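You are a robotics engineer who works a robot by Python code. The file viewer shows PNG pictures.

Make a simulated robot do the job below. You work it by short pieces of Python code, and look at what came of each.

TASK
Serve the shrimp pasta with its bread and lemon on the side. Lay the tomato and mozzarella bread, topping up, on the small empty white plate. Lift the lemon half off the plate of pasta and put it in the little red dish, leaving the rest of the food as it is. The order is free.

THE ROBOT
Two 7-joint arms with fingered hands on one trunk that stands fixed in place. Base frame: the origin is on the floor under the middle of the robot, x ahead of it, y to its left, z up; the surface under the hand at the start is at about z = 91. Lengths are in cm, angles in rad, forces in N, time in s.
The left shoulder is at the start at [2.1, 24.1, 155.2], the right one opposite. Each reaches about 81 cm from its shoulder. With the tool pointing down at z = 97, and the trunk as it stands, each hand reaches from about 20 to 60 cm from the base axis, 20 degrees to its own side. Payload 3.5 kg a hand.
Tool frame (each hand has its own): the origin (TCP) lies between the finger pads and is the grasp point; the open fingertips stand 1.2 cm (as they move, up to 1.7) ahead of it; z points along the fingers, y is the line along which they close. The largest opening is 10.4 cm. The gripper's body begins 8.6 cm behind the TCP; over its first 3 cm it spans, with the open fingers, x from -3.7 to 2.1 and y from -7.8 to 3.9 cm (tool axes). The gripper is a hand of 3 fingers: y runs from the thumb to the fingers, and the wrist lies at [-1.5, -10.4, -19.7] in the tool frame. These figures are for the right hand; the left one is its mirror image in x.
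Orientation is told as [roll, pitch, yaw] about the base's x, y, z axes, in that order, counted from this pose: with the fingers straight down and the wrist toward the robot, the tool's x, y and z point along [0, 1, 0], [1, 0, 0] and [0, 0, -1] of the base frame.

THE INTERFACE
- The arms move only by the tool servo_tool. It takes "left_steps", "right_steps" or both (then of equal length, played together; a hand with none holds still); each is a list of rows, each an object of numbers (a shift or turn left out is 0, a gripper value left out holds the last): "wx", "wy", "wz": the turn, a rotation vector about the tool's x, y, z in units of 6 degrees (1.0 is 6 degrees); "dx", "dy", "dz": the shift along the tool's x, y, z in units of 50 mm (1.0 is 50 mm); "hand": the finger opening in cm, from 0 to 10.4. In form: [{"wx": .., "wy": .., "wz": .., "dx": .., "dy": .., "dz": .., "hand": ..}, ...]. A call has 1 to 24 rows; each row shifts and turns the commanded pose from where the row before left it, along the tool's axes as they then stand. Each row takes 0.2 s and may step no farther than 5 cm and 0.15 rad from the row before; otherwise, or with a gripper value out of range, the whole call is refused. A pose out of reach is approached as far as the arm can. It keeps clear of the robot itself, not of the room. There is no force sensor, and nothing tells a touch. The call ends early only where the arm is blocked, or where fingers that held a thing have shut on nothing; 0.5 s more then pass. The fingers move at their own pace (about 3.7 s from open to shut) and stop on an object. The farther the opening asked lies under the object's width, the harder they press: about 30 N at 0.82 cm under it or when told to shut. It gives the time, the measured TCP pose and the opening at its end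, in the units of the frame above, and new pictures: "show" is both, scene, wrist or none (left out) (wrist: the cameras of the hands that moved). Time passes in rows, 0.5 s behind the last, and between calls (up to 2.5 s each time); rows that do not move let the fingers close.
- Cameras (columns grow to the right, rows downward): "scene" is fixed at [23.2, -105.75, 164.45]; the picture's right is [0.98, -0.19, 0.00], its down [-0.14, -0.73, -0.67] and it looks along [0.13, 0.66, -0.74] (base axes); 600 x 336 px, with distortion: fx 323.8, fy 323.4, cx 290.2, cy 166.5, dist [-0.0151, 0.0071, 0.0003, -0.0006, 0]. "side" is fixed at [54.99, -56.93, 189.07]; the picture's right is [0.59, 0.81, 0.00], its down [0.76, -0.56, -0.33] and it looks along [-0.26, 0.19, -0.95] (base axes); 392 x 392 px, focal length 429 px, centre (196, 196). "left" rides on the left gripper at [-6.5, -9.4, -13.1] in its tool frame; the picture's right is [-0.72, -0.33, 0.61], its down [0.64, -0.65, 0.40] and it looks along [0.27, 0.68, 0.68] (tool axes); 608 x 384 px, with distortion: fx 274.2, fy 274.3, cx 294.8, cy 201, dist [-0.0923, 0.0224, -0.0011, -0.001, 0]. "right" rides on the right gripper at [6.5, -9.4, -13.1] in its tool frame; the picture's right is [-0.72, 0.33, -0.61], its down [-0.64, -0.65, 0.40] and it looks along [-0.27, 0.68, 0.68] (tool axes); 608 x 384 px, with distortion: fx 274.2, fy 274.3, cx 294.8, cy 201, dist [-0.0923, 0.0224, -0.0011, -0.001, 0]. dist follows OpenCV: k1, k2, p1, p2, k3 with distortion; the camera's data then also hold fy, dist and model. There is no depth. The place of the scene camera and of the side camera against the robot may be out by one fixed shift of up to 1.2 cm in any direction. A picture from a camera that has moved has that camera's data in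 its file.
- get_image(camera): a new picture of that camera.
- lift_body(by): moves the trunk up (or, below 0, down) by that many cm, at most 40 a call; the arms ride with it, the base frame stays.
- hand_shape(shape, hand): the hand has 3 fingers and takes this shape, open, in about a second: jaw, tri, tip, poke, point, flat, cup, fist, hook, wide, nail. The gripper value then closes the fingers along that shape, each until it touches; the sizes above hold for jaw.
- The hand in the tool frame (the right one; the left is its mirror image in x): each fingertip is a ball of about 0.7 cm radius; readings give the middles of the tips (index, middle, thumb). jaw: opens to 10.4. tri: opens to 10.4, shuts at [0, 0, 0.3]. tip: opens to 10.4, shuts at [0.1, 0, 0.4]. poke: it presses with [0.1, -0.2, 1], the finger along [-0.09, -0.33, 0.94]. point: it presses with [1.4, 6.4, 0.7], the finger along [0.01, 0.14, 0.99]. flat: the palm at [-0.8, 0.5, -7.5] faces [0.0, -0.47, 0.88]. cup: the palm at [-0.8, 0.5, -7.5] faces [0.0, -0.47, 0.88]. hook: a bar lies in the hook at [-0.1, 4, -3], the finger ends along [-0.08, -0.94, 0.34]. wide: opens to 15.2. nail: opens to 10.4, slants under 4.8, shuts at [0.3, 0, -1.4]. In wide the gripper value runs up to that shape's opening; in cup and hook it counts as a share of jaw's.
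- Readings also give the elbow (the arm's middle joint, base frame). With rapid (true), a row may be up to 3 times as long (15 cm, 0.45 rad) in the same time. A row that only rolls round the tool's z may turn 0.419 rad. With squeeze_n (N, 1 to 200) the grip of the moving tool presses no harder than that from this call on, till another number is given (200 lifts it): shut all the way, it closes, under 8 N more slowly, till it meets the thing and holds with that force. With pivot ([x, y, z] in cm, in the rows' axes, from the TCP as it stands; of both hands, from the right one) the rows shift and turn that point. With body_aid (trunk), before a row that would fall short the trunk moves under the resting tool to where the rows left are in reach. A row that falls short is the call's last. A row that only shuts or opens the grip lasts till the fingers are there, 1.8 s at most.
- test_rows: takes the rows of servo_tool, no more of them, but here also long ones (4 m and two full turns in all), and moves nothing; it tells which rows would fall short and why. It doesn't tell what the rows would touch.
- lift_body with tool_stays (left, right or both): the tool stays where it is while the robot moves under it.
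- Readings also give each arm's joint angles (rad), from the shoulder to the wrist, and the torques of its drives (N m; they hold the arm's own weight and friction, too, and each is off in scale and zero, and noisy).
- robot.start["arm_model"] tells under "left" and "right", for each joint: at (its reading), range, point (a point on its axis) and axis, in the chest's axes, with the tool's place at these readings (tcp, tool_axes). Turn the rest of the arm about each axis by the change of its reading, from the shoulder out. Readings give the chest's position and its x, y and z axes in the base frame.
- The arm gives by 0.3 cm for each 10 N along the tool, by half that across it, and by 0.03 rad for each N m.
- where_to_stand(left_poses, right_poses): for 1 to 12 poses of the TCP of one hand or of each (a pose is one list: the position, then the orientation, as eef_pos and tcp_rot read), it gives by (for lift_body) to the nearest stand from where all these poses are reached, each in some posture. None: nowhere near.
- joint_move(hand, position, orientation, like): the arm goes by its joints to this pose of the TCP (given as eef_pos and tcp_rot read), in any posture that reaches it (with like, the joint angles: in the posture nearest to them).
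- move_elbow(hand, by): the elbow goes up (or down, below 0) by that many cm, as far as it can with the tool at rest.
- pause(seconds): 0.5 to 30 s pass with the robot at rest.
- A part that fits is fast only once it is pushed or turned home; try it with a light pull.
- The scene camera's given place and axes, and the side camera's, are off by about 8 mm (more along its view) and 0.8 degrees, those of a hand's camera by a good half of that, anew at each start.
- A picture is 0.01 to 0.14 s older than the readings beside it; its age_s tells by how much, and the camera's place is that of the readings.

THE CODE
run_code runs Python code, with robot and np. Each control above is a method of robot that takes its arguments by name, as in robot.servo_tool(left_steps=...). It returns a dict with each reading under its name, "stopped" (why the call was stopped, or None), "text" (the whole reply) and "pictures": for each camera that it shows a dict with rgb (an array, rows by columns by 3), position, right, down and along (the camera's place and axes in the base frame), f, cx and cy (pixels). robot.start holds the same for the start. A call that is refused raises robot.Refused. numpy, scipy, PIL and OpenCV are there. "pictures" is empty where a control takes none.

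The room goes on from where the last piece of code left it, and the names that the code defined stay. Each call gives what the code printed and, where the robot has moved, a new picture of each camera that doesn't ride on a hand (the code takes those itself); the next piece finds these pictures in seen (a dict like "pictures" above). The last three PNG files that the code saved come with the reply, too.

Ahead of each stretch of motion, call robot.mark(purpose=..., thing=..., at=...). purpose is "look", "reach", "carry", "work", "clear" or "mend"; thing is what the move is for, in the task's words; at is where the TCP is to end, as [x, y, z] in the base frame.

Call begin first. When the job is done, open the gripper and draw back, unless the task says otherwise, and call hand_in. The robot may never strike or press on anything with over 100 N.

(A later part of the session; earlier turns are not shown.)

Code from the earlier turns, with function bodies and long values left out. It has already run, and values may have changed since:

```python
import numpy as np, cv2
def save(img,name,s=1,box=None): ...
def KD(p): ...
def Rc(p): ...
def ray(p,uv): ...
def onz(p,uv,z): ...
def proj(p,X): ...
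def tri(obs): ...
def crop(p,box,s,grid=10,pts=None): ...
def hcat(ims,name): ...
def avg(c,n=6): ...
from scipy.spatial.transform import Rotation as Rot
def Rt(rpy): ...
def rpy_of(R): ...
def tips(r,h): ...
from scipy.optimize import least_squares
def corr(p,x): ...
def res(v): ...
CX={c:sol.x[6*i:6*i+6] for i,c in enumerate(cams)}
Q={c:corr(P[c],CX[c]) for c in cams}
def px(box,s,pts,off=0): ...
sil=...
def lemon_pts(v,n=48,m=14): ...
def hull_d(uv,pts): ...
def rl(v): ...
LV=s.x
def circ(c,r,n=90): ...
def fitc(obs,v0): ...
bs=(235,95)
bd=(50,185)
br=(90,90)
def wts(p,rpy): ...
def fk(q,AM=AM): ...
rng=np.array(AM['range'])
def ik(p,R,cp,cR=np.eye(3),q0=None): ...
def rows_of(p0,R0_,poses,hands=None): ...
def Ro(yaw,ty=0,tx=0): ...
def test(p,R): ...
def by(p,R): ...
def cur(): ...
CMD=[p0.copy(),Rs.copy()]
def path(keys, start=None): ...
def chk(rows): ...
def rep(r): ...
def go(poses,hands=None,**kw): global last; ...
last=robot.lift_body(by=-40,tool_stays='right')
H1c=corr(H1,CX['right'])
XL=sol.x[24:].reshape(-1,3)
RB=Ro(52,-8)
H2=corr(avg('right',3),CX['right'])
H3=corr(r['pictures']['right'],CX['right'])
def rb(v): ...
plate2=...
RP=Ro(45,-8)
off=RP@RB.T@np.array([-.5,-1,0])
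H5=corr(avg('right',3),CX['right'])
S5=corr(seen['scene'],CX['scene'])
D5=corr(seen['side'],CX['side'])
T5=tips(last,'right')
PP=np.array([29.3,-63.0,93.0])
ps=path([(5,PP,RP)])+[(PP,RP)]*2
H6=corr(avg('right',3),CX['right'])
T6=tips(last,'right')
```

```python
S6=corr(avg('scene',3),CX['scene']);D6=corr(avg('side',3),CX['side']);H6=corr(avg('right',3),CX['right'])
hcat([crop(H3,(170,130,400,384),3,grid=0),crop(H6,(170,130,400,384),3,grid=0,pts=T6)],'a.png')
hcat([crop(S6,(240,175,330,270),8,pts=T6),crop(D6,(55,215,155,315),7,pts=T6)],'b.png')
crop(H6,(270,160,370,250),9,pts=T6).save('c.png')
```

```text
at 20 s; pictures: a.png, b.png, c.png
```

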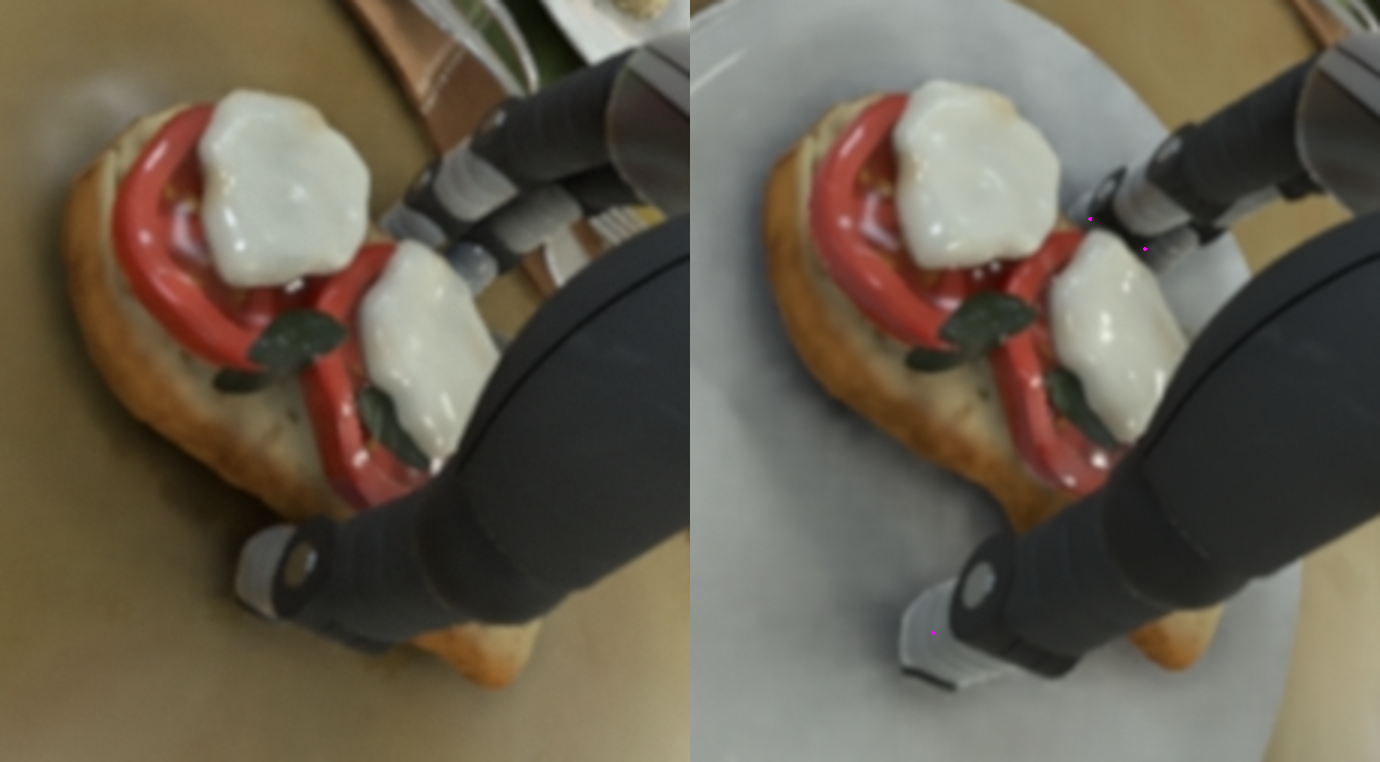

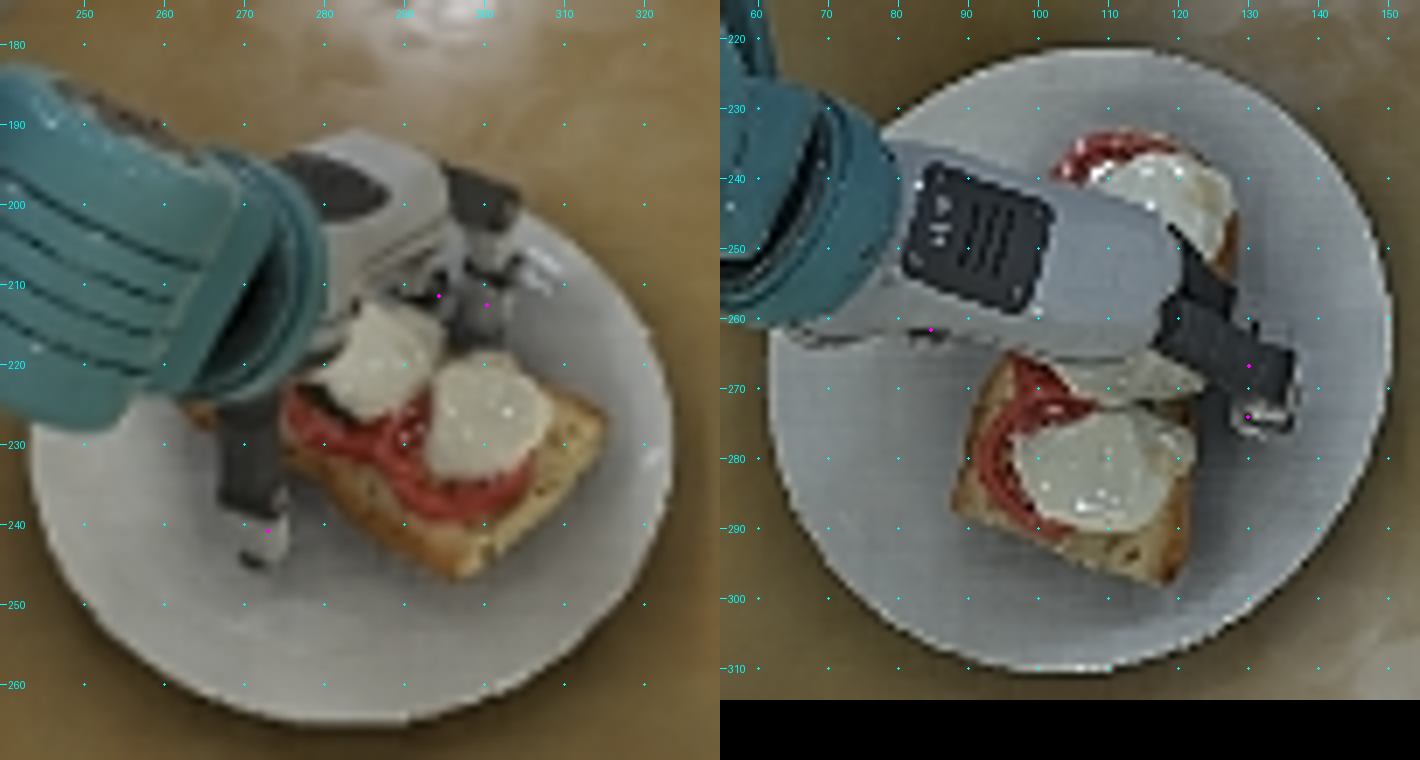

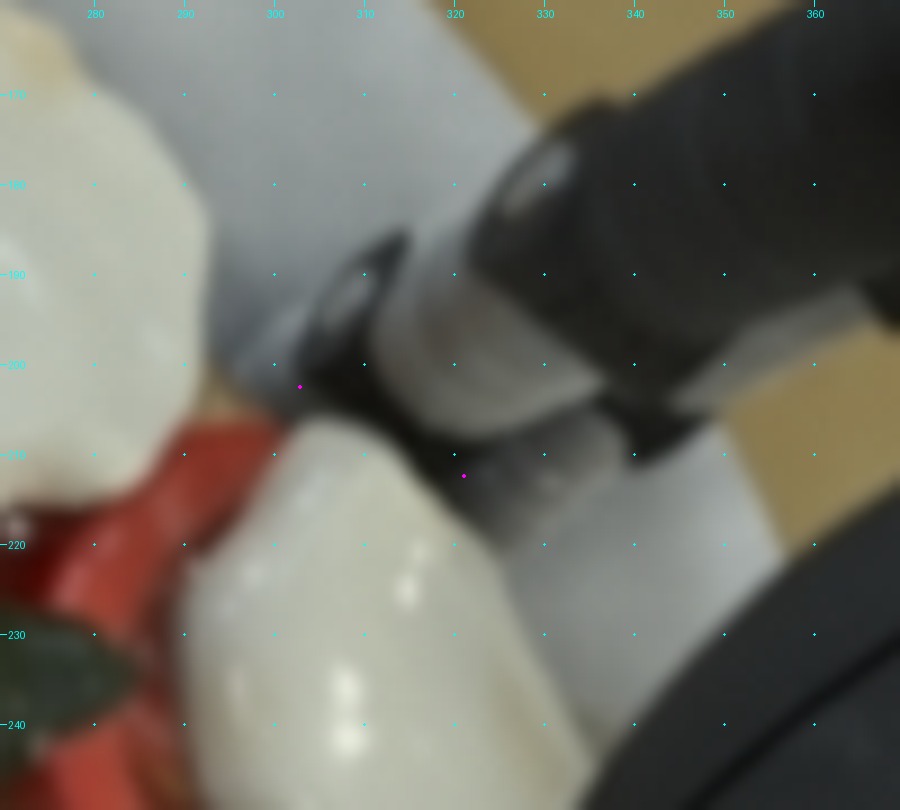

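```python
def lemon_sil(p,c):
    u,v=proj(p,c)[0];R=45;x0=max(int(u-R),0);y0=max(int(v-R),0);s=6
    im=cv2.resize(p['rgb'][y0:int(v+R),x0:int(u+R)].astype(np.float32),None,fx=s,fy=s,interpolation=cv2.INTER_CUBIC)
    return im,(x0,y0),s
silH2=px((290,0),10,[(256,215),(275,190),(320,167),(370,157),(430,170),(490,192),(545,212),(575,235),(592,285),(601,335),(588,385),(565,440),(535,505),(500,570),(465,610),(425,628),(390,618),(365,585),(325,500),(290,400),(265,300)])
silH1=px((10,10),4,[(951,535),(957,505),(980,496),(1010,503),(1035,525),(1047,548),(1043,575),(1022,602),(997,614),(975,602),(957,570)])
obsL=[(Q[c],sil[c]) for c in sil]+[(H2,silH2),(H1c,silH1)]
hs=np.array([0,.08,.25,.45,.65,.85,1.])
def lp2(v,n=48):
    R=Rot.from_rotvec([v[3],v[4],0]).as_matrix();a=np.linspace(0,2*np.pi,n,endpoint=False)
    return v[:3]+np.array([[q*np.cos(b),q*np.sin(b),v[5]*u] for q,u in zip(v[6:13],hs) for b in a])@R.T
def rl2(v):
    L=lp2(v);r=[]
    for p,s_ in obsL: r+=list(hull_d(proj(p,L),s_))
    sl=np.diff(v[6:13])/np.diff(hs)/v[5]
    return np.r_[r,np.diff(sl)*1.0,np.maximum(np.diff(sl),0)*10]
s=least_squares(rl2,np.r_[LV[:5],2.95,2.55,2.6,2.45,2.15,1.75,1.2,.5]);LV2=s.x
print(LV2,np.std(s.fun));print('h',hs*LV2[5],'slope',np.rad2deg(np.arctan(np.diff(LV2[6:])/np.diff(hs)/LV2[5])))
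print('check H2 specks',proj(H2,XL[[1,2,3,5]]))
print('noodle',[onz(Q['side'],uv,92.3) for uv in [(321,312),(319,316),(314,321),(307,332),(298,337)]])
for y,ty in ((79,0),(79,4),(75,0),(75,4),(75,8),(70,4),(70,8)):
    R=Ro(y,ty);G=np.array([61.85,-33.4,94.1])
    ps=path([(4,PP+[.5,.5,6],RP),(11,[46,-48,103],Ro((45+y)/2,(ty-8)/2)),(18,G+[-.3,0,5],R),(22,G,R)])
    print(y,ty,np.linalg.norm(G+R@[-1.5,-10.4,-19.7]-[8.3,-24.05,115.5]));chk(rows_of(*CMD,ps))
crop(H2,(290,0,400,140),7,pts=np.vstack([lp2(LV2,24),XL])).save('a.png')
```

```text
[ 61.798 -33.426  92.789   0.039   0.257   3.117   2.605   2.566   2.485   2.186   1.695   1.056   0.473] 0.5859615475368417
h [0.    0.249 0.779 1.403 2.026 2.65  3.117] slope [ -8.761  -8.705 -25.625 -38.209 -45.702 -51.262]
check H2 specks [[341.518  22.179]
 [332.94   10.339]
 [331.434  32.015]
 [355.002 126.778]]
noodle [array([ 65.098, -30.939,  92.3  ]), array([ 65.476, -31.846,  92.3  ]), array([ 65.63 , -33.409,  92.3  ]), array([ 66.465, -36.114,  92.3  ]), array([ 66.114, -38.334,  92.3  ])]
79 0 56.65467114517451
max step 4.051403141589618 0.057755929976719037
every row is in reach
right fingertips at the last pose, as now bent (base frame): [[62.3, -28.6, 93.6], [64.0, -28.5, 93.8], [60.9, -38.8, 93.9]]
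79 4 58.01088867521723
max step 4.051403141589619 0.059611888189461296
every row is in reach
right fingertips at the last pose, as now bent (base frame): [[62.2, -28.6, 93.6], [64.0, -28.5, 93.7], [60.9, -38.8, 93.9]]
75 0 55.949361995541736
max step 4.051403141589619 0.051339933673046144
every row is in reach
right fingertips at the last pose, as now bent (base frame): [[62.6, -28.6, 93.6], [64.4, -28.7, 93.7], [60.5, -38.7, 93.9]]
75 4 57.317369632827734
max step 4.051403141589618 0.053421170047720526
every row is in reach
right fingertips at the last pose, as now bent (base frame): [[62.6, -28.6, 93.6], [64.3, -28.6, 93.7], [60.5, -38.7, 93.9]]
75 8 58.675311124111644
max step 4.051403141589619 0.056205592057958734
right hand would fall short: row 18 (row 18: the arm is stretched; short by 0.8 cm and 0.0 rad; the last pose is in reach with the trunk moved by -5.0 cm; with body_aid the robot looks for a place from which the rows are in reach)
right fingertips at the last pose, as now bent (base frame): [[62.5, -28.6, 93.6], [64.3, -28.6, 93.6], [60.5, -38.7, 93.9]]
70 4 56.42612395432618
max step 4.051403141589619 0.045849122972805724
every row is in reach
right fingertips at the last pose, as now bent (base frame): [[63.0, -28.7, 93.6], [64.7, -28.9, 93.7], [60.1, -38.6, 93.9]]
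70 8 57.790293244042424
max step 4.051403141589619 0.04906834805831143
every row is in reach
right fingertips at the last pose, as now bent (base frame): [[63.0, -28.7, 93.6], [64.7, -28.9, 93.6], [60.0, -38.6, 93.9]]
at 20 s; pictures: scene, side, a.png
```

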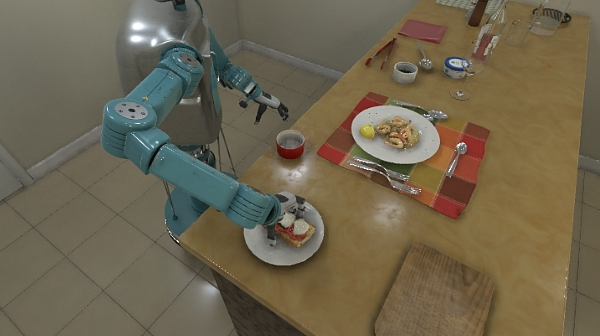

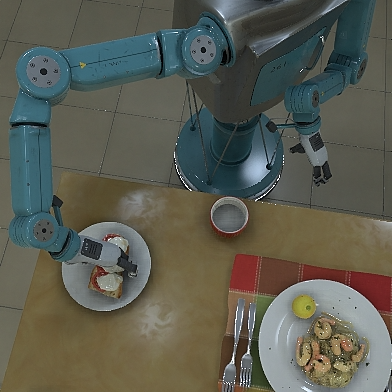

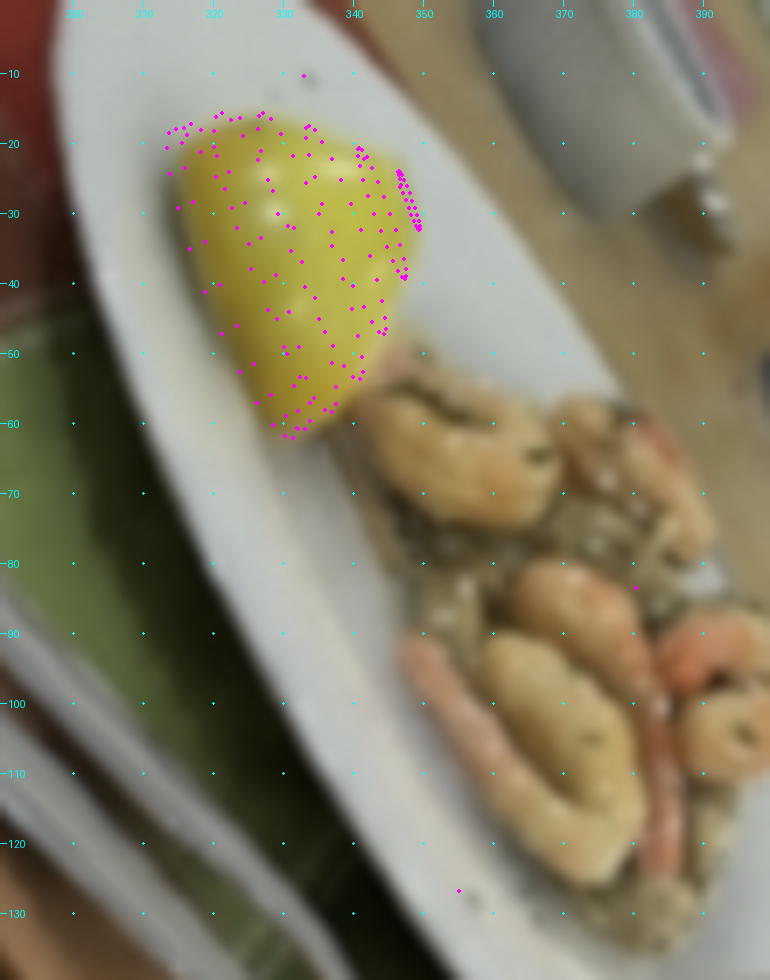

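```python
RL=Ro(76,3);GL=np.array([61.95,-33.45,93.85])
ps=path([(2,PP+[.35,.35,2],RP),(4,PP+[1.2,1.1,6],RP),(11,[47,-47,103],Ro(61,-3)),(17,GL+[-.7,-.3,6],RL),(20,GL+[0,0,2.8],RL)])
robot.mark(purpose='reach',thing='lemon half',at=GL.tolist())
go(ps,[None]*6+[7.2]*14)
H7=corr(avg('right',4),CX['right']);S7=corr(avg('scene',4),CX['scene']);D7=corr(avg('side',4),CX['side']);T7=tips(last,'right');print(T7);r7=last
ov=np.vstack([lp2(LV2,24),XL,T7])
crop(H7,(130,100,430,384),4,pts=ov).save('a.png')
hcat([crop(S7,(325,85,405,165),9,pts=T7),crop(D7,(260,265,350,355),8,pts=T7)],'b.png')
```

```text
max step 4.150196389658631 0.06175138182430283
every row is in reach
right fingertips at the last pose, as now bent (base frame): [[62.6, -28.6, 96.1], [64.4, -28.6, 96.2], [60.7, -38.8, 96.4]]
stopped None
time 24.3
right_eef_pos [62.06, -33.43, 96.71]
right_tcp_rot [0.053, 0.0, 1.326]
right_width 7.21
right_fingertips [[0.63, 4.28, 0.46], [-1.1, 4.3, 0.4], [0.01, -4.45, 0.3]]
right_joint angles [1.56, 0.534, -0.684, 0.543, 1.454, -1.742, -1.332]
right_joint torques [10.85, 1.9, 3.6, 2.16, 0.72, 0.03, 0.01]
right_elbow [34.98, -37.9, 111.91]
left_eef_pos [34.32, -5.03, 79.05]
left_elbow [19.17, 20.87, 86.64]
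chest position [6.3, 0.03, 115.18]
chest axes [[0.9846, 0.0, -0.1747], [0.0, 1.0, -0.0001], [0.1747, 0.0001, 0.9846]]
err [0.11 0.02 0.06] [ 0.     0.001 -0.   ]
[[ 62.463 -29.119  96.284]
 [ 64.147 -29.519  96.252]
 [ 60.956 -37.741  96.411]]
at 24 s; pictures: scene, side, a.png, b.png
```

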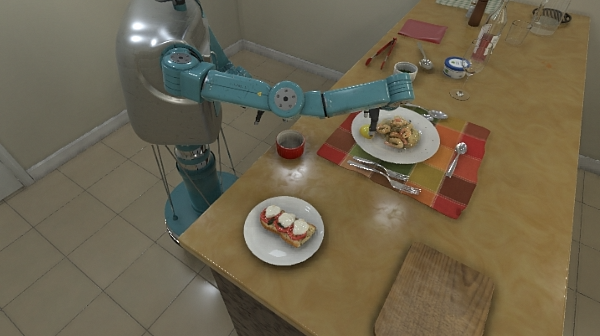

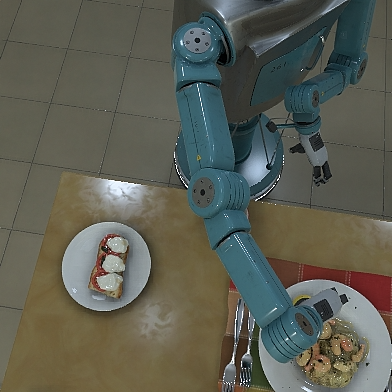

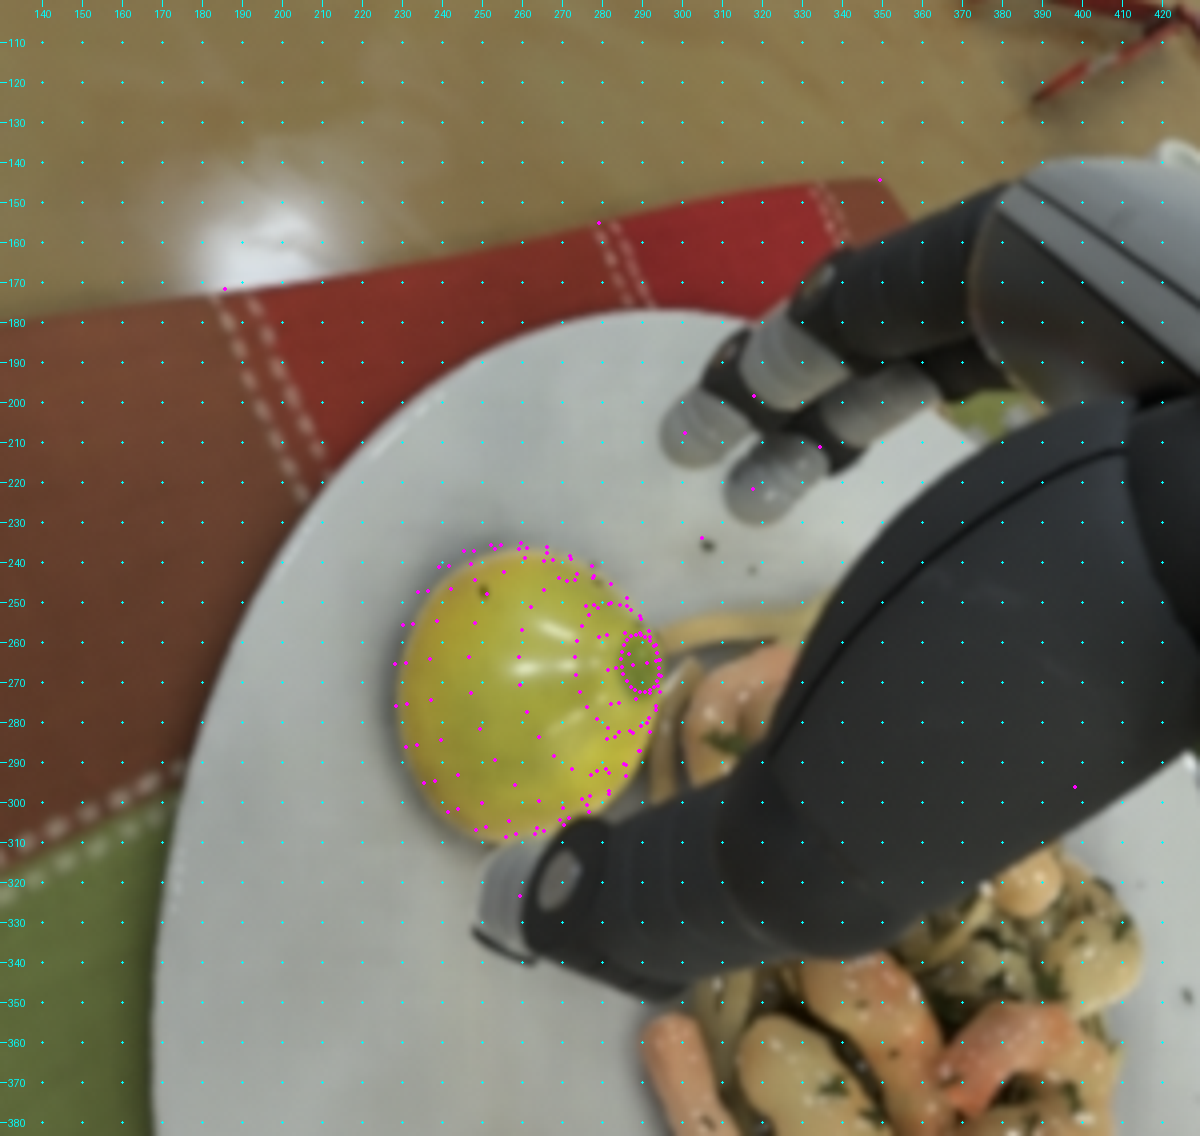

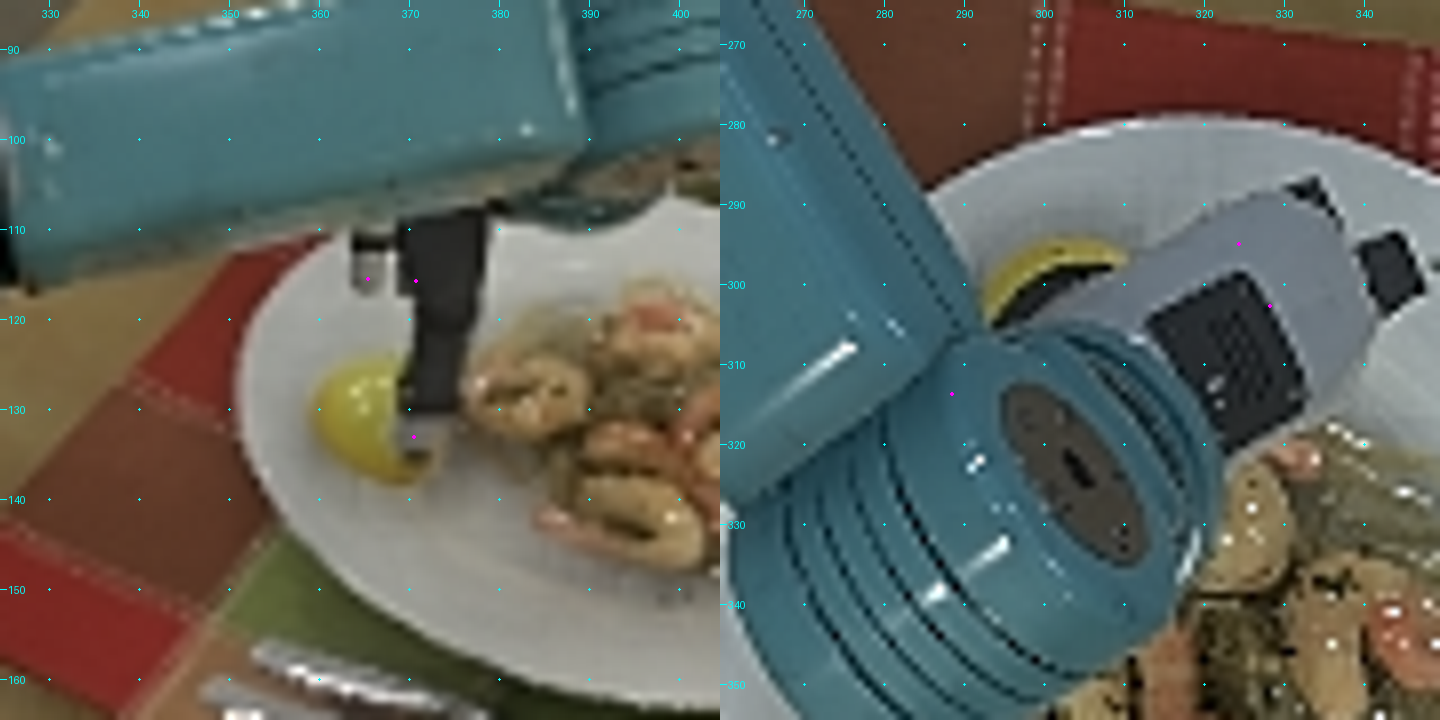

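```python
GL=np.array([61.88,-33.5,93.8])
robot.mark(purpose='reach',thing='lemon half',at=GL.tolist())
ps=path([(5,GL,RL)])+[(GL,RL)]*4
go(ps,[None]*5+[4.2]*4,squeeze_n=8)
H8=corr(avg('right',4),CX['right']);T8=tips(last,'right');print(T8);r8=last
crop(H8,(130,100,430,384),4,pts=np.vstack([lp2(LV2,24),T8])).save('a.png')
RLem=Rot.from_rotvec([LV2[3],LV2[4],0]).as_matrix();tl=(T8-LV2[:3])@RLem;print(tl,np.hypot(tl[:,0],tl[:,1]))
```

```text
max step 0.8439841932169058 5.627125654805132e-17
every row is in reach
right fingertips at the last pose, as now bent (base frame): [[62.4, -29.3, 93.5], [64.0, -29.7, 93.4], [60.9, -37.9, 93.6]]
stopped None
time 27.3
right_eef_pos [61.98, -33.56, 93.98]
right_tcp_rot [0.053, -0.002, 1.326]
right_width 4.49
right_fingertips [[0.57, 3.0, 0.36], [-1.13, 2.89, 0.41], [0.04, -3.24, 0.32]]
right_joint angles [1.499, 0.541, -0.674, 0.557, 1.452, -1.703, -1.358]
right_joint torques [9.78, 1.88, 3.32, 1.81, 0.66, 0.02, -0.02]
right_elbow [35.18, -38.2, 110.69]
left_eef_pos [34.31, -5.03, 79.05]
left_elbow [19.17, 20.87, 86.64]
chest position [6.29, 0.02, 115.18]
chest axes [[0.9846, 0.0, -0.1747], [0.0, 1.0, 0.0], [0.1747, 0.0, 0.9846]]
err [ 0.1  -0.06  0.18] [ 0.002  0.    -0.   ]
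[[ 62.137 -30.506  93.657]
 [ 63.754 -31.023  93.516]
 [ 61.14  -36.689  93.656]]
[[ 0.121  2.953  0.811]
 [ 1.719  2.439  1.107]
 [-0.874 -3.23   0.798]] [2.956 2.984 3.346]
at 27 s; pictures: scene, side, a.png
```

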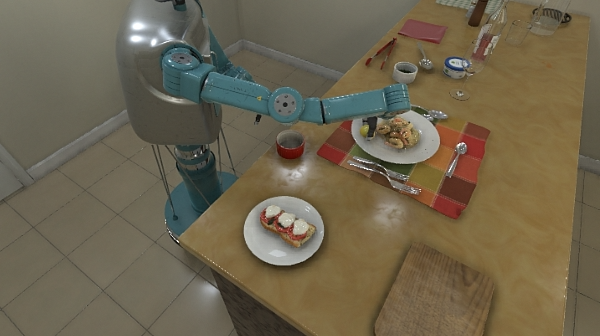

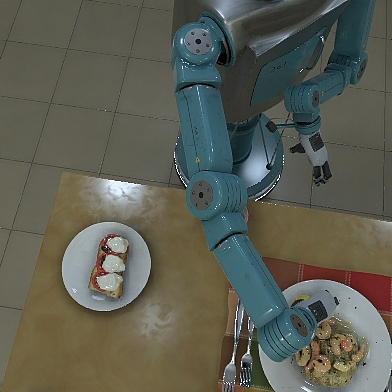

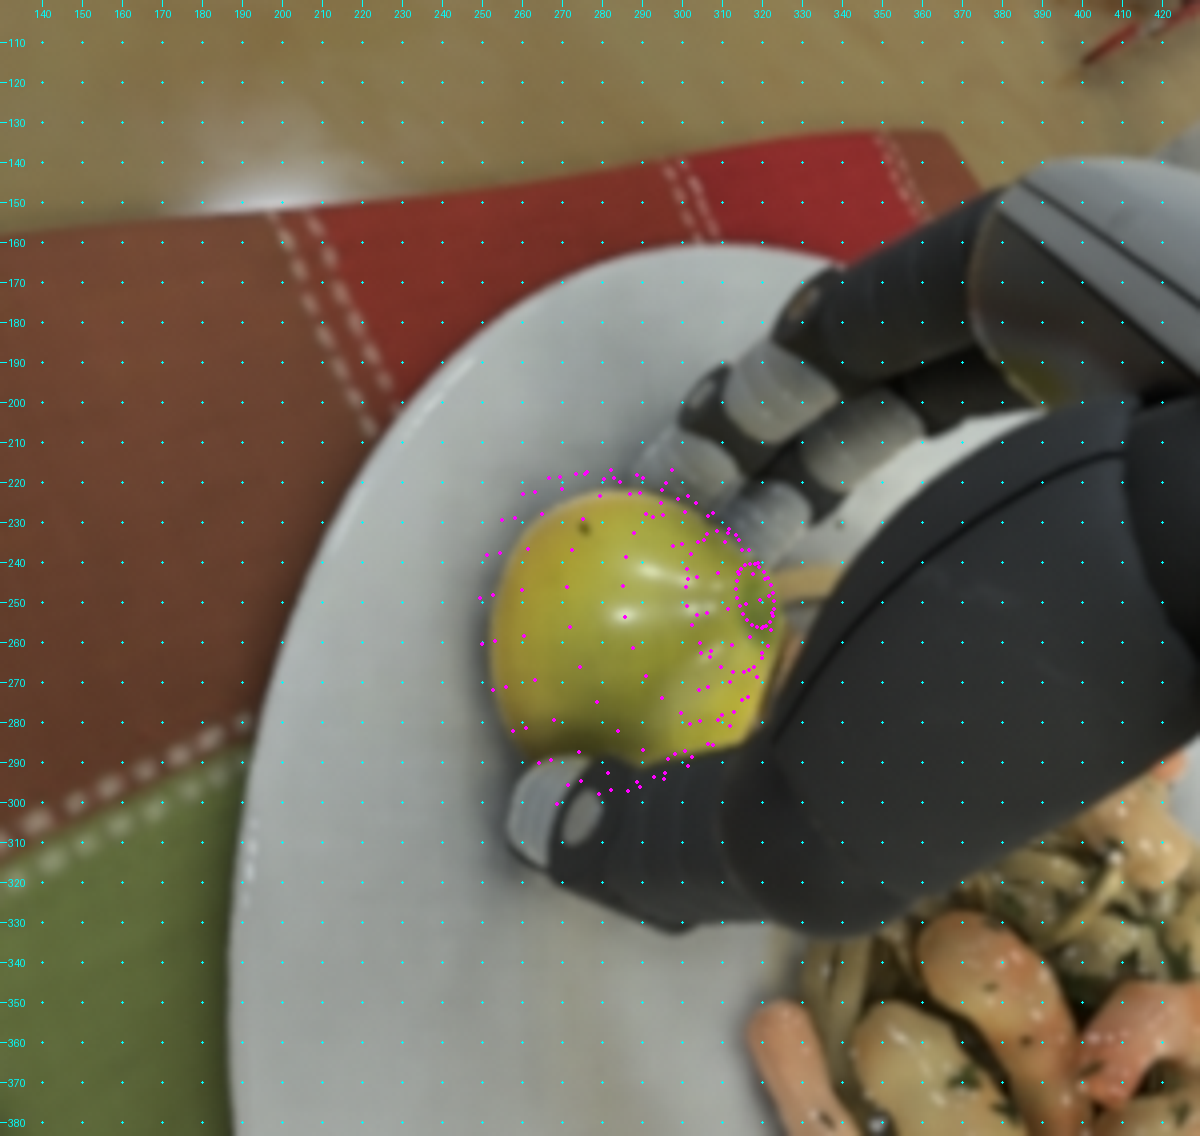

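```python
robot.mark(purpose='carry',thing='lemon half',at=[36.3,-34.6,95.8])
ps=path([(2,GL+[0,0,.8],RL),(5,GL+[-.3,0,3.2],RL)])
go(ps,[3.9]*5)
H9=corr(avg('right',4),CX['right']);T9=tips(last,'right');print(T9);r9=last
hcat([crop(H8,(200,140,400,360),3,pts=T8),crop(H9,(200,140,400,360),3,pts=T9)],'a.png')
```

```text
max step 1.049600153467157 0.0
every row is in reach
right fingertips at the last pose, as now bent (base frame): [[61.8, -30.5, 96.7], [63.4, -31.0, 96.6], [60.9, -36.7, 96.8]]
stopped None
time 28.8
right_eef_pos [61.65, -33.65, 97.03]
right_tcp_rot [0.053, -0.002, 1.326]
right_width 4.5
right_fingertips [[0.57, 3.0, 0.36], [-1.13, 2.89, 0.41], [0.04, -3.24, 0.32]]
right_joint angles [1.536, 0.555, -0.661, 0.602, 1.452, -1.754, -1.302]
right_joint torques [10.96, 1.3, 3.58, 2.26, 0.72, 0.09, 0.1]
right_elbow [34.72, -38.69, 111.6]
left_eef_pos [34.32, -5.03, 79.04]
left_elbow [19.17, 20.87, 86.64]
chest position [6.31, 0.02, 115.18]
chest axes [[0.9846, 0.0, -0.1748], [0.0, 1.0, 0.0], [0.1748, 0.0, 0.9846]]
err [ 0.07 -0.15  0.03] [ 0.002  0.    -0.   ]
[[ 61.807 -30.596  96.707]
 [ 63.424 -31.113  96.566]
 [ 60.81  -36.779  96.706]]
at 29 s; pictures: scene, side, a.png
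```

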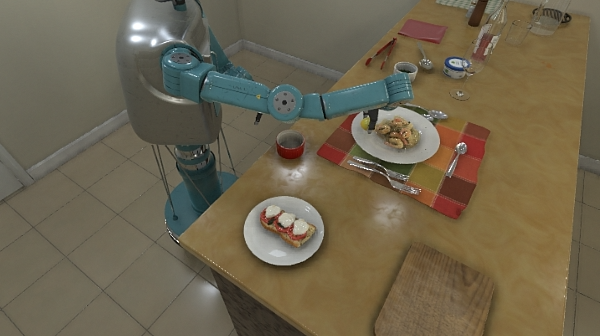

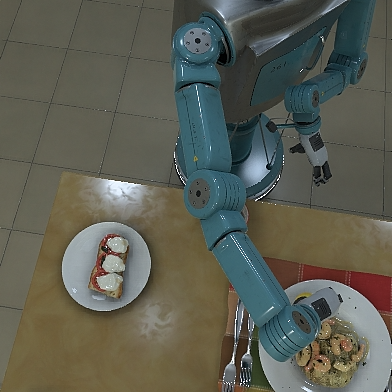

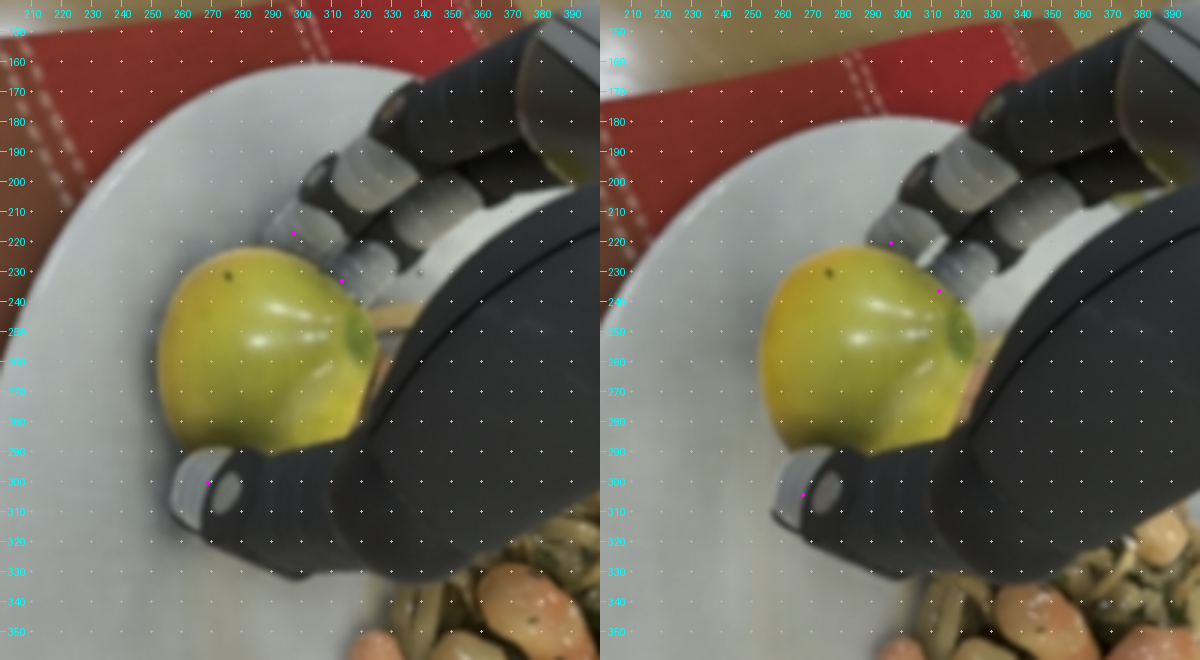

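```python
dish2=fitc([(Q['scene'],px(bs,6,[(390,222),(420,265),(333,208),(247,265),(275,224)])),
 (Q['side'],px(bd,4,[(735,46),(775,68),(796,118),(642,120)])),
 (Q['right'],px(br,5,[(255,722),(370,760),(430,870),(380,990),(130,770)])),
 (H1c,px((10,10),4,[(62,125),(90,72),(140,44),(200,41),(290,58),(385,112),(455,188),(491,285),(478,338)]))],[36,-34,95,4]);print(dish2)
DC=np.array([36.28,-34.62,95.65])
cp=np.array(last['chest position']);cR=np.array(last['chest axes']).T
def elbows(p,R,q0):
    out=[]
    pl=cR.T@(np.array(p)-cp);Rl=cR.T@R
    for ez in (92,96,100,104,108,114,120):
        def f(q):
            a,b,pts=fk(q);return np.r_[a-pl,20*Rot.from_matrix(b@Rl.T).as_rotvec(),(cR@pts[3]+cp)[2]-ez,.01*(q-q0)]
        s=least_squares(f,q0,bounds=(rng[:,0],rng[:,1]))
        if np.linalg.norm(s.fun[:7])<.2: out.append((np.round(cR@fk(s.x)[2][3]+cp).tolist(),np.round(s.x,2).tolist()))
    return out
RD=Ro(35,8)
ps=path([(3,GL+[-3.5,0,5.3],Ro(73,3.4)),(8,[45,-34.3,100.3],Ro(50,6)),(14,DC+[0,0,2.6],RD)])
chk(rows_of(*CMD,ps))
for i in (4,7,13):
    print(i)
    for e in elbows(*ps[i],np.array([1,1.3,-.3,1.6,1.6,-1.5,-1.])): print(e)
```

```text
(array([ 36.304, -34.593,  95.564,   4.426]), np.float64(0.43963052805303404))
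max step 3.1695409075754655 0.09920050847177894
every row is in reach
right fingertips at the last pose, as now bent (base frame): [[38.4, -32.4, 98.0], [39.3, -33.9, 97.8], [33.7, -36.5, 98.0]]
4
([28.0, -44.0, 104.0], [1.13, 0.74, -0.24, 1.38, 1.43, -1.87, -0.75])
([26.0, -47.0, 108.0], [1.27, 0.94, -0.62, 1.38, 1.7, -1.64, -0.75])
([25.0, -49.0, 114.0], [1.64, 1.08, -1.27, 1.38, 2.01, -1.39, -0.83])
([24.0, -49.0, 120.0], [2.13, 1.07, -1.99, 1.38, 2.33, -1.18, -0.97])
7
([21.0, -47.0, 100.0], [0.75, 0.86, 0.1, 1.88, 1.49, -1.87, -0.33])
([19.0, -50.0, 104.0], [0.75, 1.07, -0.06, 1.88, 1.64, -1.65, -0.33])
([17.0, -52.0, 108.0], [0.82, 1.24, -0.27, 1.88, 1.76, -1.46, -0.36])
([15.0, -54.0, 114.0], [1.41, 1.43, -1.04, 1.88, 1.94, -1.23, -0.43])
([14.0, -53.0, 120.0], [-0.39, 1.77, 0.61, 1.88, 2.15, -1.02, -0.54])
13
([13.0, -47.0, 96.0], [0.28, 0.83, 0.56, 2.27, 1.51, -1.87, -0.05])
([9.0, -50.0, 100.0], [0.08, 1.01, 0.6, 2.27, 1.6, -1.65, -0.05])
([7.0, -52.0, 104.0], [-0.14, 1.15, 0.7, 2.27, 1.67, -1.46, -0.06])
([6.0, -53.0, 108.0], [-0.45, 1.26, 0.9, 2.27, 1.74, -1.3, -0.08])
([4.0, -54.0, 120.0], [1.12, 1.87, -0.96, 2.27, 1.99, -0.86, -0.23])
at 29 s; pictures: scene, side
```

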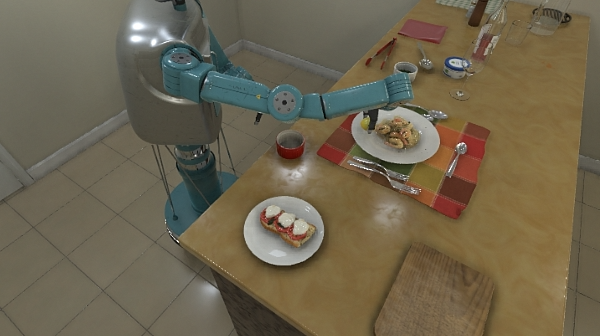

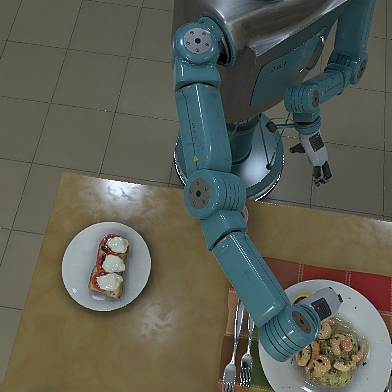

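```python
robot.mark(purpose='carry',thing='lemon half',at=[36.3,-34.6,95.8])
go(ps)
H10=corr(avg('right',4),CX['right']);S10=corr(avg('scene',6),CX['scene']);D10=corr(avg('side',6),CX['side']);T10=tips(last,'right');print(T10);r10=last
ov=np.vstack([T10,circ(DC,3.96,36)])
crop(H10,(160,130,400,384),4,pts=ov).save('a.png')
hcat([crop(S10,(255,90,325,165),10,pts=ov),crop(D10,(195,175,265,250),10,pts=ov)],'b.png')
```

```text
max step 3.1695409075754655 0.09920050847177894
every row is in reach
right fingertips at the last pose, as now bent (base frame): [[38.4, -32.4, 98.0], [39.3, -33.9, 97.8], [33.7, -36.5, 98.0]]
stopped None
time 32.0
right_eef_pos [36.28, -34.64, 98.36]
right_tcp_rot [0.139, 0.002, 0.615]
right_width 4.52
right_fingertips [[0.57, 3.0, 0.36], [-1.13, 2.89, 0.41], [0.04, -3.24, 0.32]]
right_joint angles [0.737, 1.993, -0.691, 2.267, 2.162, -0.691, -0.37]
right_joint torques [1.73, 9.85, 6.44, -1.4, 0.24, 0.4, 0.04]
right_elbow [4.56, -52.14, 125.14]
left_eef_pos [34.31, -5.03, 79.06]
left_elbow [19.17, 20.87, 86.64]
chest position [6.2, 0.04, 115.18]
chest axes [[0.9846, 0.0, -0.175], [0.0, 1.0, -0.0001], [0.175, 0.0001, 0.9846]]
err [ 0.   -0.02  0.11] [-0.002  0.001  0.004]
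[[ 38.375 -32.408  98.076]
 [ 39.252 -33.841  97.792]
 [ 33.585 -36.441  98.055]]
at 32 s; pictures: scene, side, a.png, b.png
```

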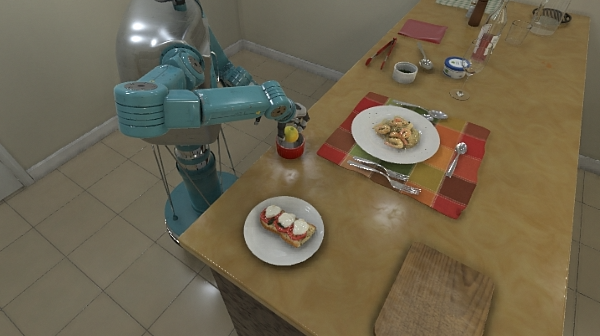

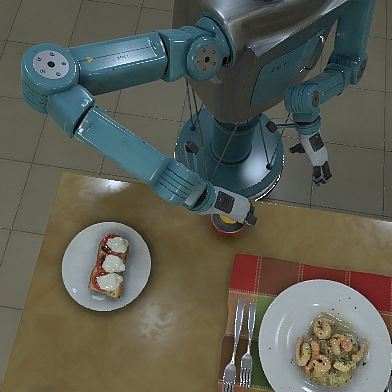

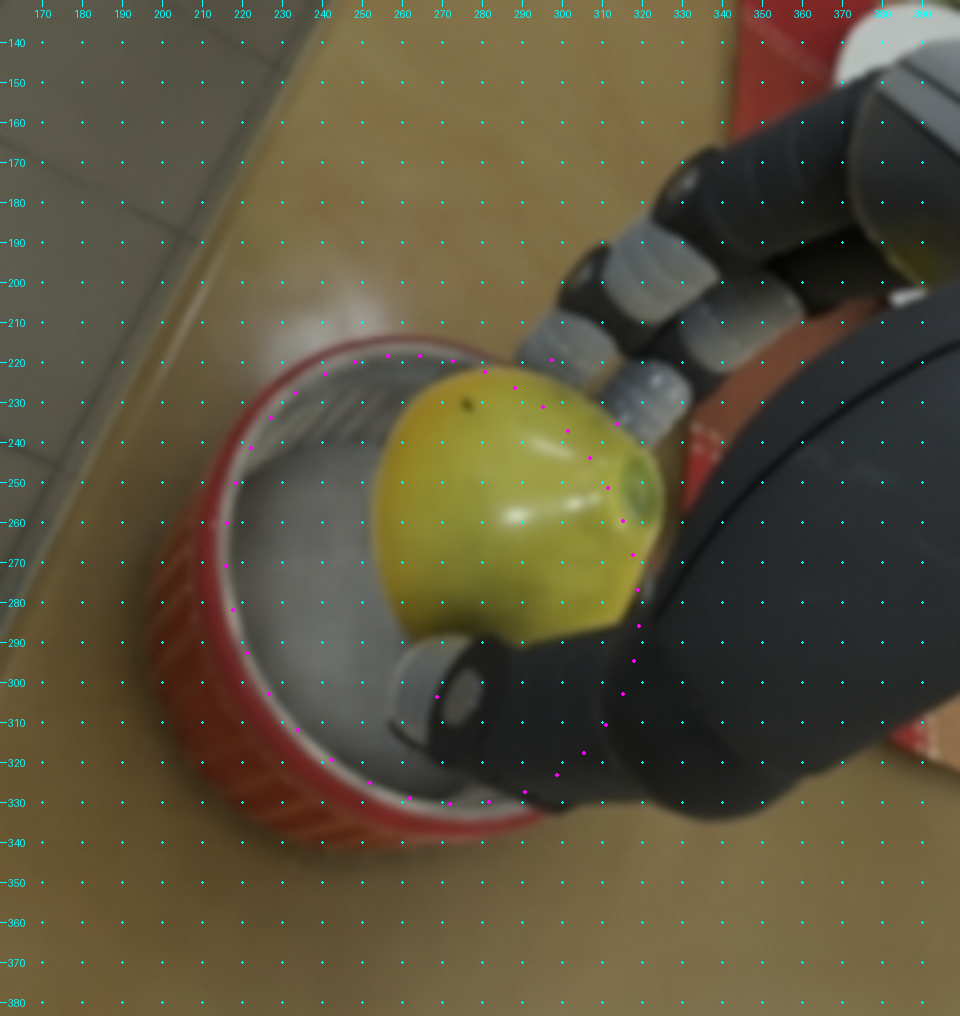

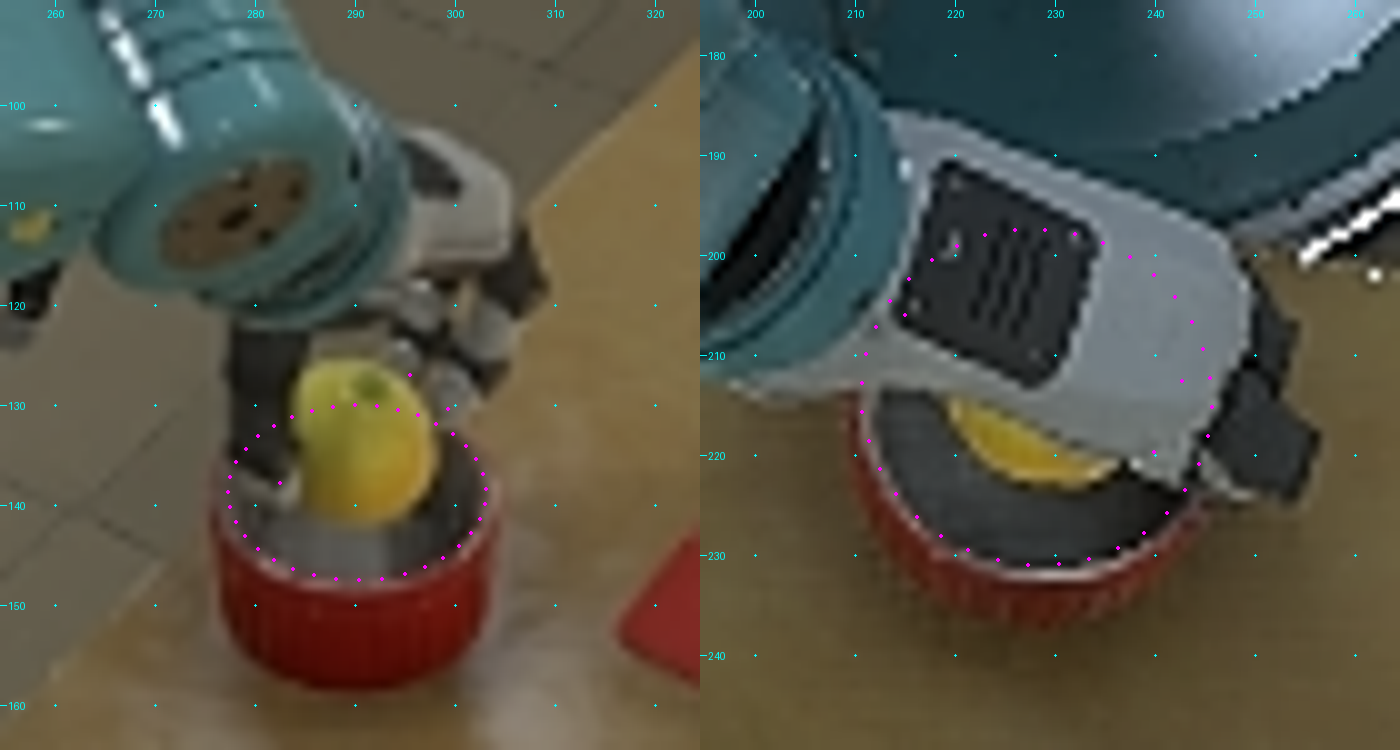

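```python
GD=np.array([36.27,-34.55,96.2])
robot.mark(purpose='carry',thing='lemon half',at=GD.tolist())
ps=path([(5,GD,RD)])+[(GD,RD)]*3
go(ps,[None]*6+[5.1]*2)
H11=corr(avg('right',3),CX['right']);T11=tips(last,'right');print(T11)
crop(H11,(160,130,400,384),4,pts=np.vstack([T11,circ(DC,3.96,36)])).save('a.png')
```

```text
max step 0.6071608683042811 7.398443616794528e-17
every row is in reach
right fingertips at the last pose, as now bent (base frame): [[38.4, -32.4, 96.0], [39.3, -33.8, 95.7], [33.7, -36.4, 96.0]]
stopped None
time 34.4
right_eef_pos [36.31, -34.66, 96.35]
right_tcp_rot [0.139, 0.002, 0.615]
right_width 5.01
right_fingertips [[0.66, 3.37, 0.35], [-1.05, 3.2, 0.47], [-0.03, -3.27, 0.25]]
right_joint angles [0.705, 1.97, -0.728, 2.269, 2.114, -0.641, -0.37]
right_joint torques [2.42, 10.67, 6.08, -0.74, 0.38, 0.58, -0.02]
right_elbow [5.05, -52.81, 124.67]
left_eef_pos [34.3, -5.03, 79.05]
left_elbow [19.17, 20.87, 86.64]
chest position [6.19, 0.03, 115.19]
chest axes [[0.9846, 0.0, -0.1749], [0.0, 1.0, 0.0], [0.1749, 0.0, 0.9846]]
err [ 0.04 -0.11  0.15] [-0.002  0.001  0.004]
[[ 38.657 -32.142  96.088]
 [ 39.485 -33.611  95.733]
 [ 33.636 -36.543  96.105]]
at 35 s; pictures: scene, side, a.png
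```

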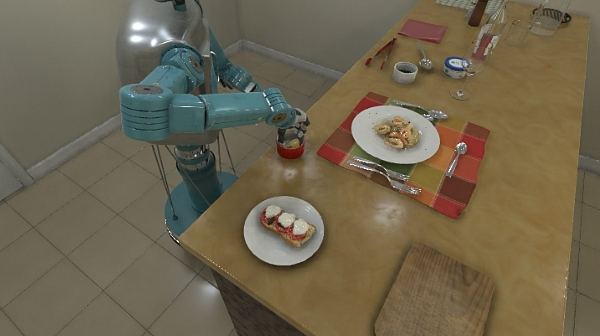

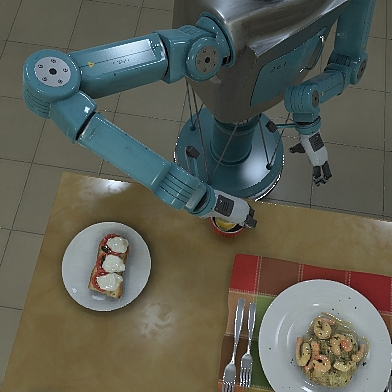

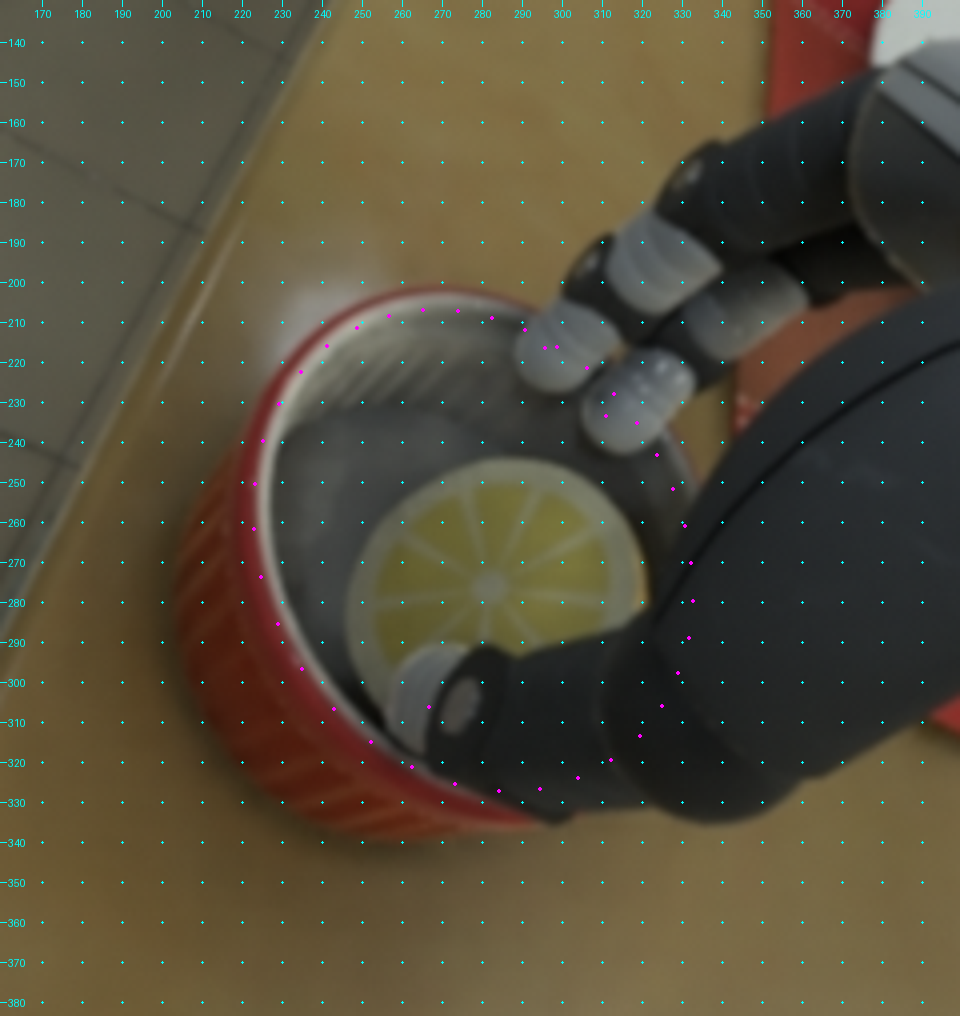

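```python
E=GD+[1.5,-6,14]
robot.mark(purpose='clear',thing='lemon half',at=E.tolist())
ps=path([(3,GD+[0,0,3],RD),(9,E,RD)])
go(ps,[None]*3+[10.4]*6)
H12=corr(avg('right',3),CX['right']);S12=corr(avg('scene',4),CX['scene']);D12=corr(avg('side',4),CX['side'])
crop(H12,(0,0,608,384),2,grid=0,pts=circ(DC,4.43,36)).save('a.png')
hcat([crop(Q['scene'],(235,85,495,275),3,grid=0),crop(S12,(235,85,495,275),3,grid=0)],'b.png')
crop(D12,(50,185,392,392),4,grid=0).save('c.png')
```

```text
max step 2.8875559739258696 0.0
every row is in reach
right fingertips at the last pose, as now bent (base frame): [[40.2, -38.2, 110.0], [41.1, -39.6, 109.7], [35.1, -42.5, 110.0]]
stopped None
time 36.8
right_eef_pos [37.6, -40.75, 110.39]
right_tcp_rot [0.141, 0.002, 0.617]
right_width 9.56
right_fingertips [[0.48, 5.77, 0.3], [-1.06, 5.92, 0.27], [-0.04, -6.02, 0.13]]
right_joint angles [0.791, 1.977, -0.398, 1.915, 2.374, -1.164, -0.463]
right_joint torques [1.8, 10.54, 6.94, -1.7, 0.46, 0.38, 0.02]
right_elbow [4.03, -52.21, 125.08]
left_eef_pos [34.32, -5.03, 79.04]
left_elbow [19.1, 21.15, 86.75]
chest position [6.31, -0.01, 115.36]
chest axes [[0.9847, 0.0, -0.1742], [0.0, 1.0, 0.0], [0.1742, 0.0, 0.9847]]
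err [-0.17 -0.2   0.19] [-0.     0.002  0.006]
at 43 s; pictures: scene, side, a.png, b.png, c.png
```

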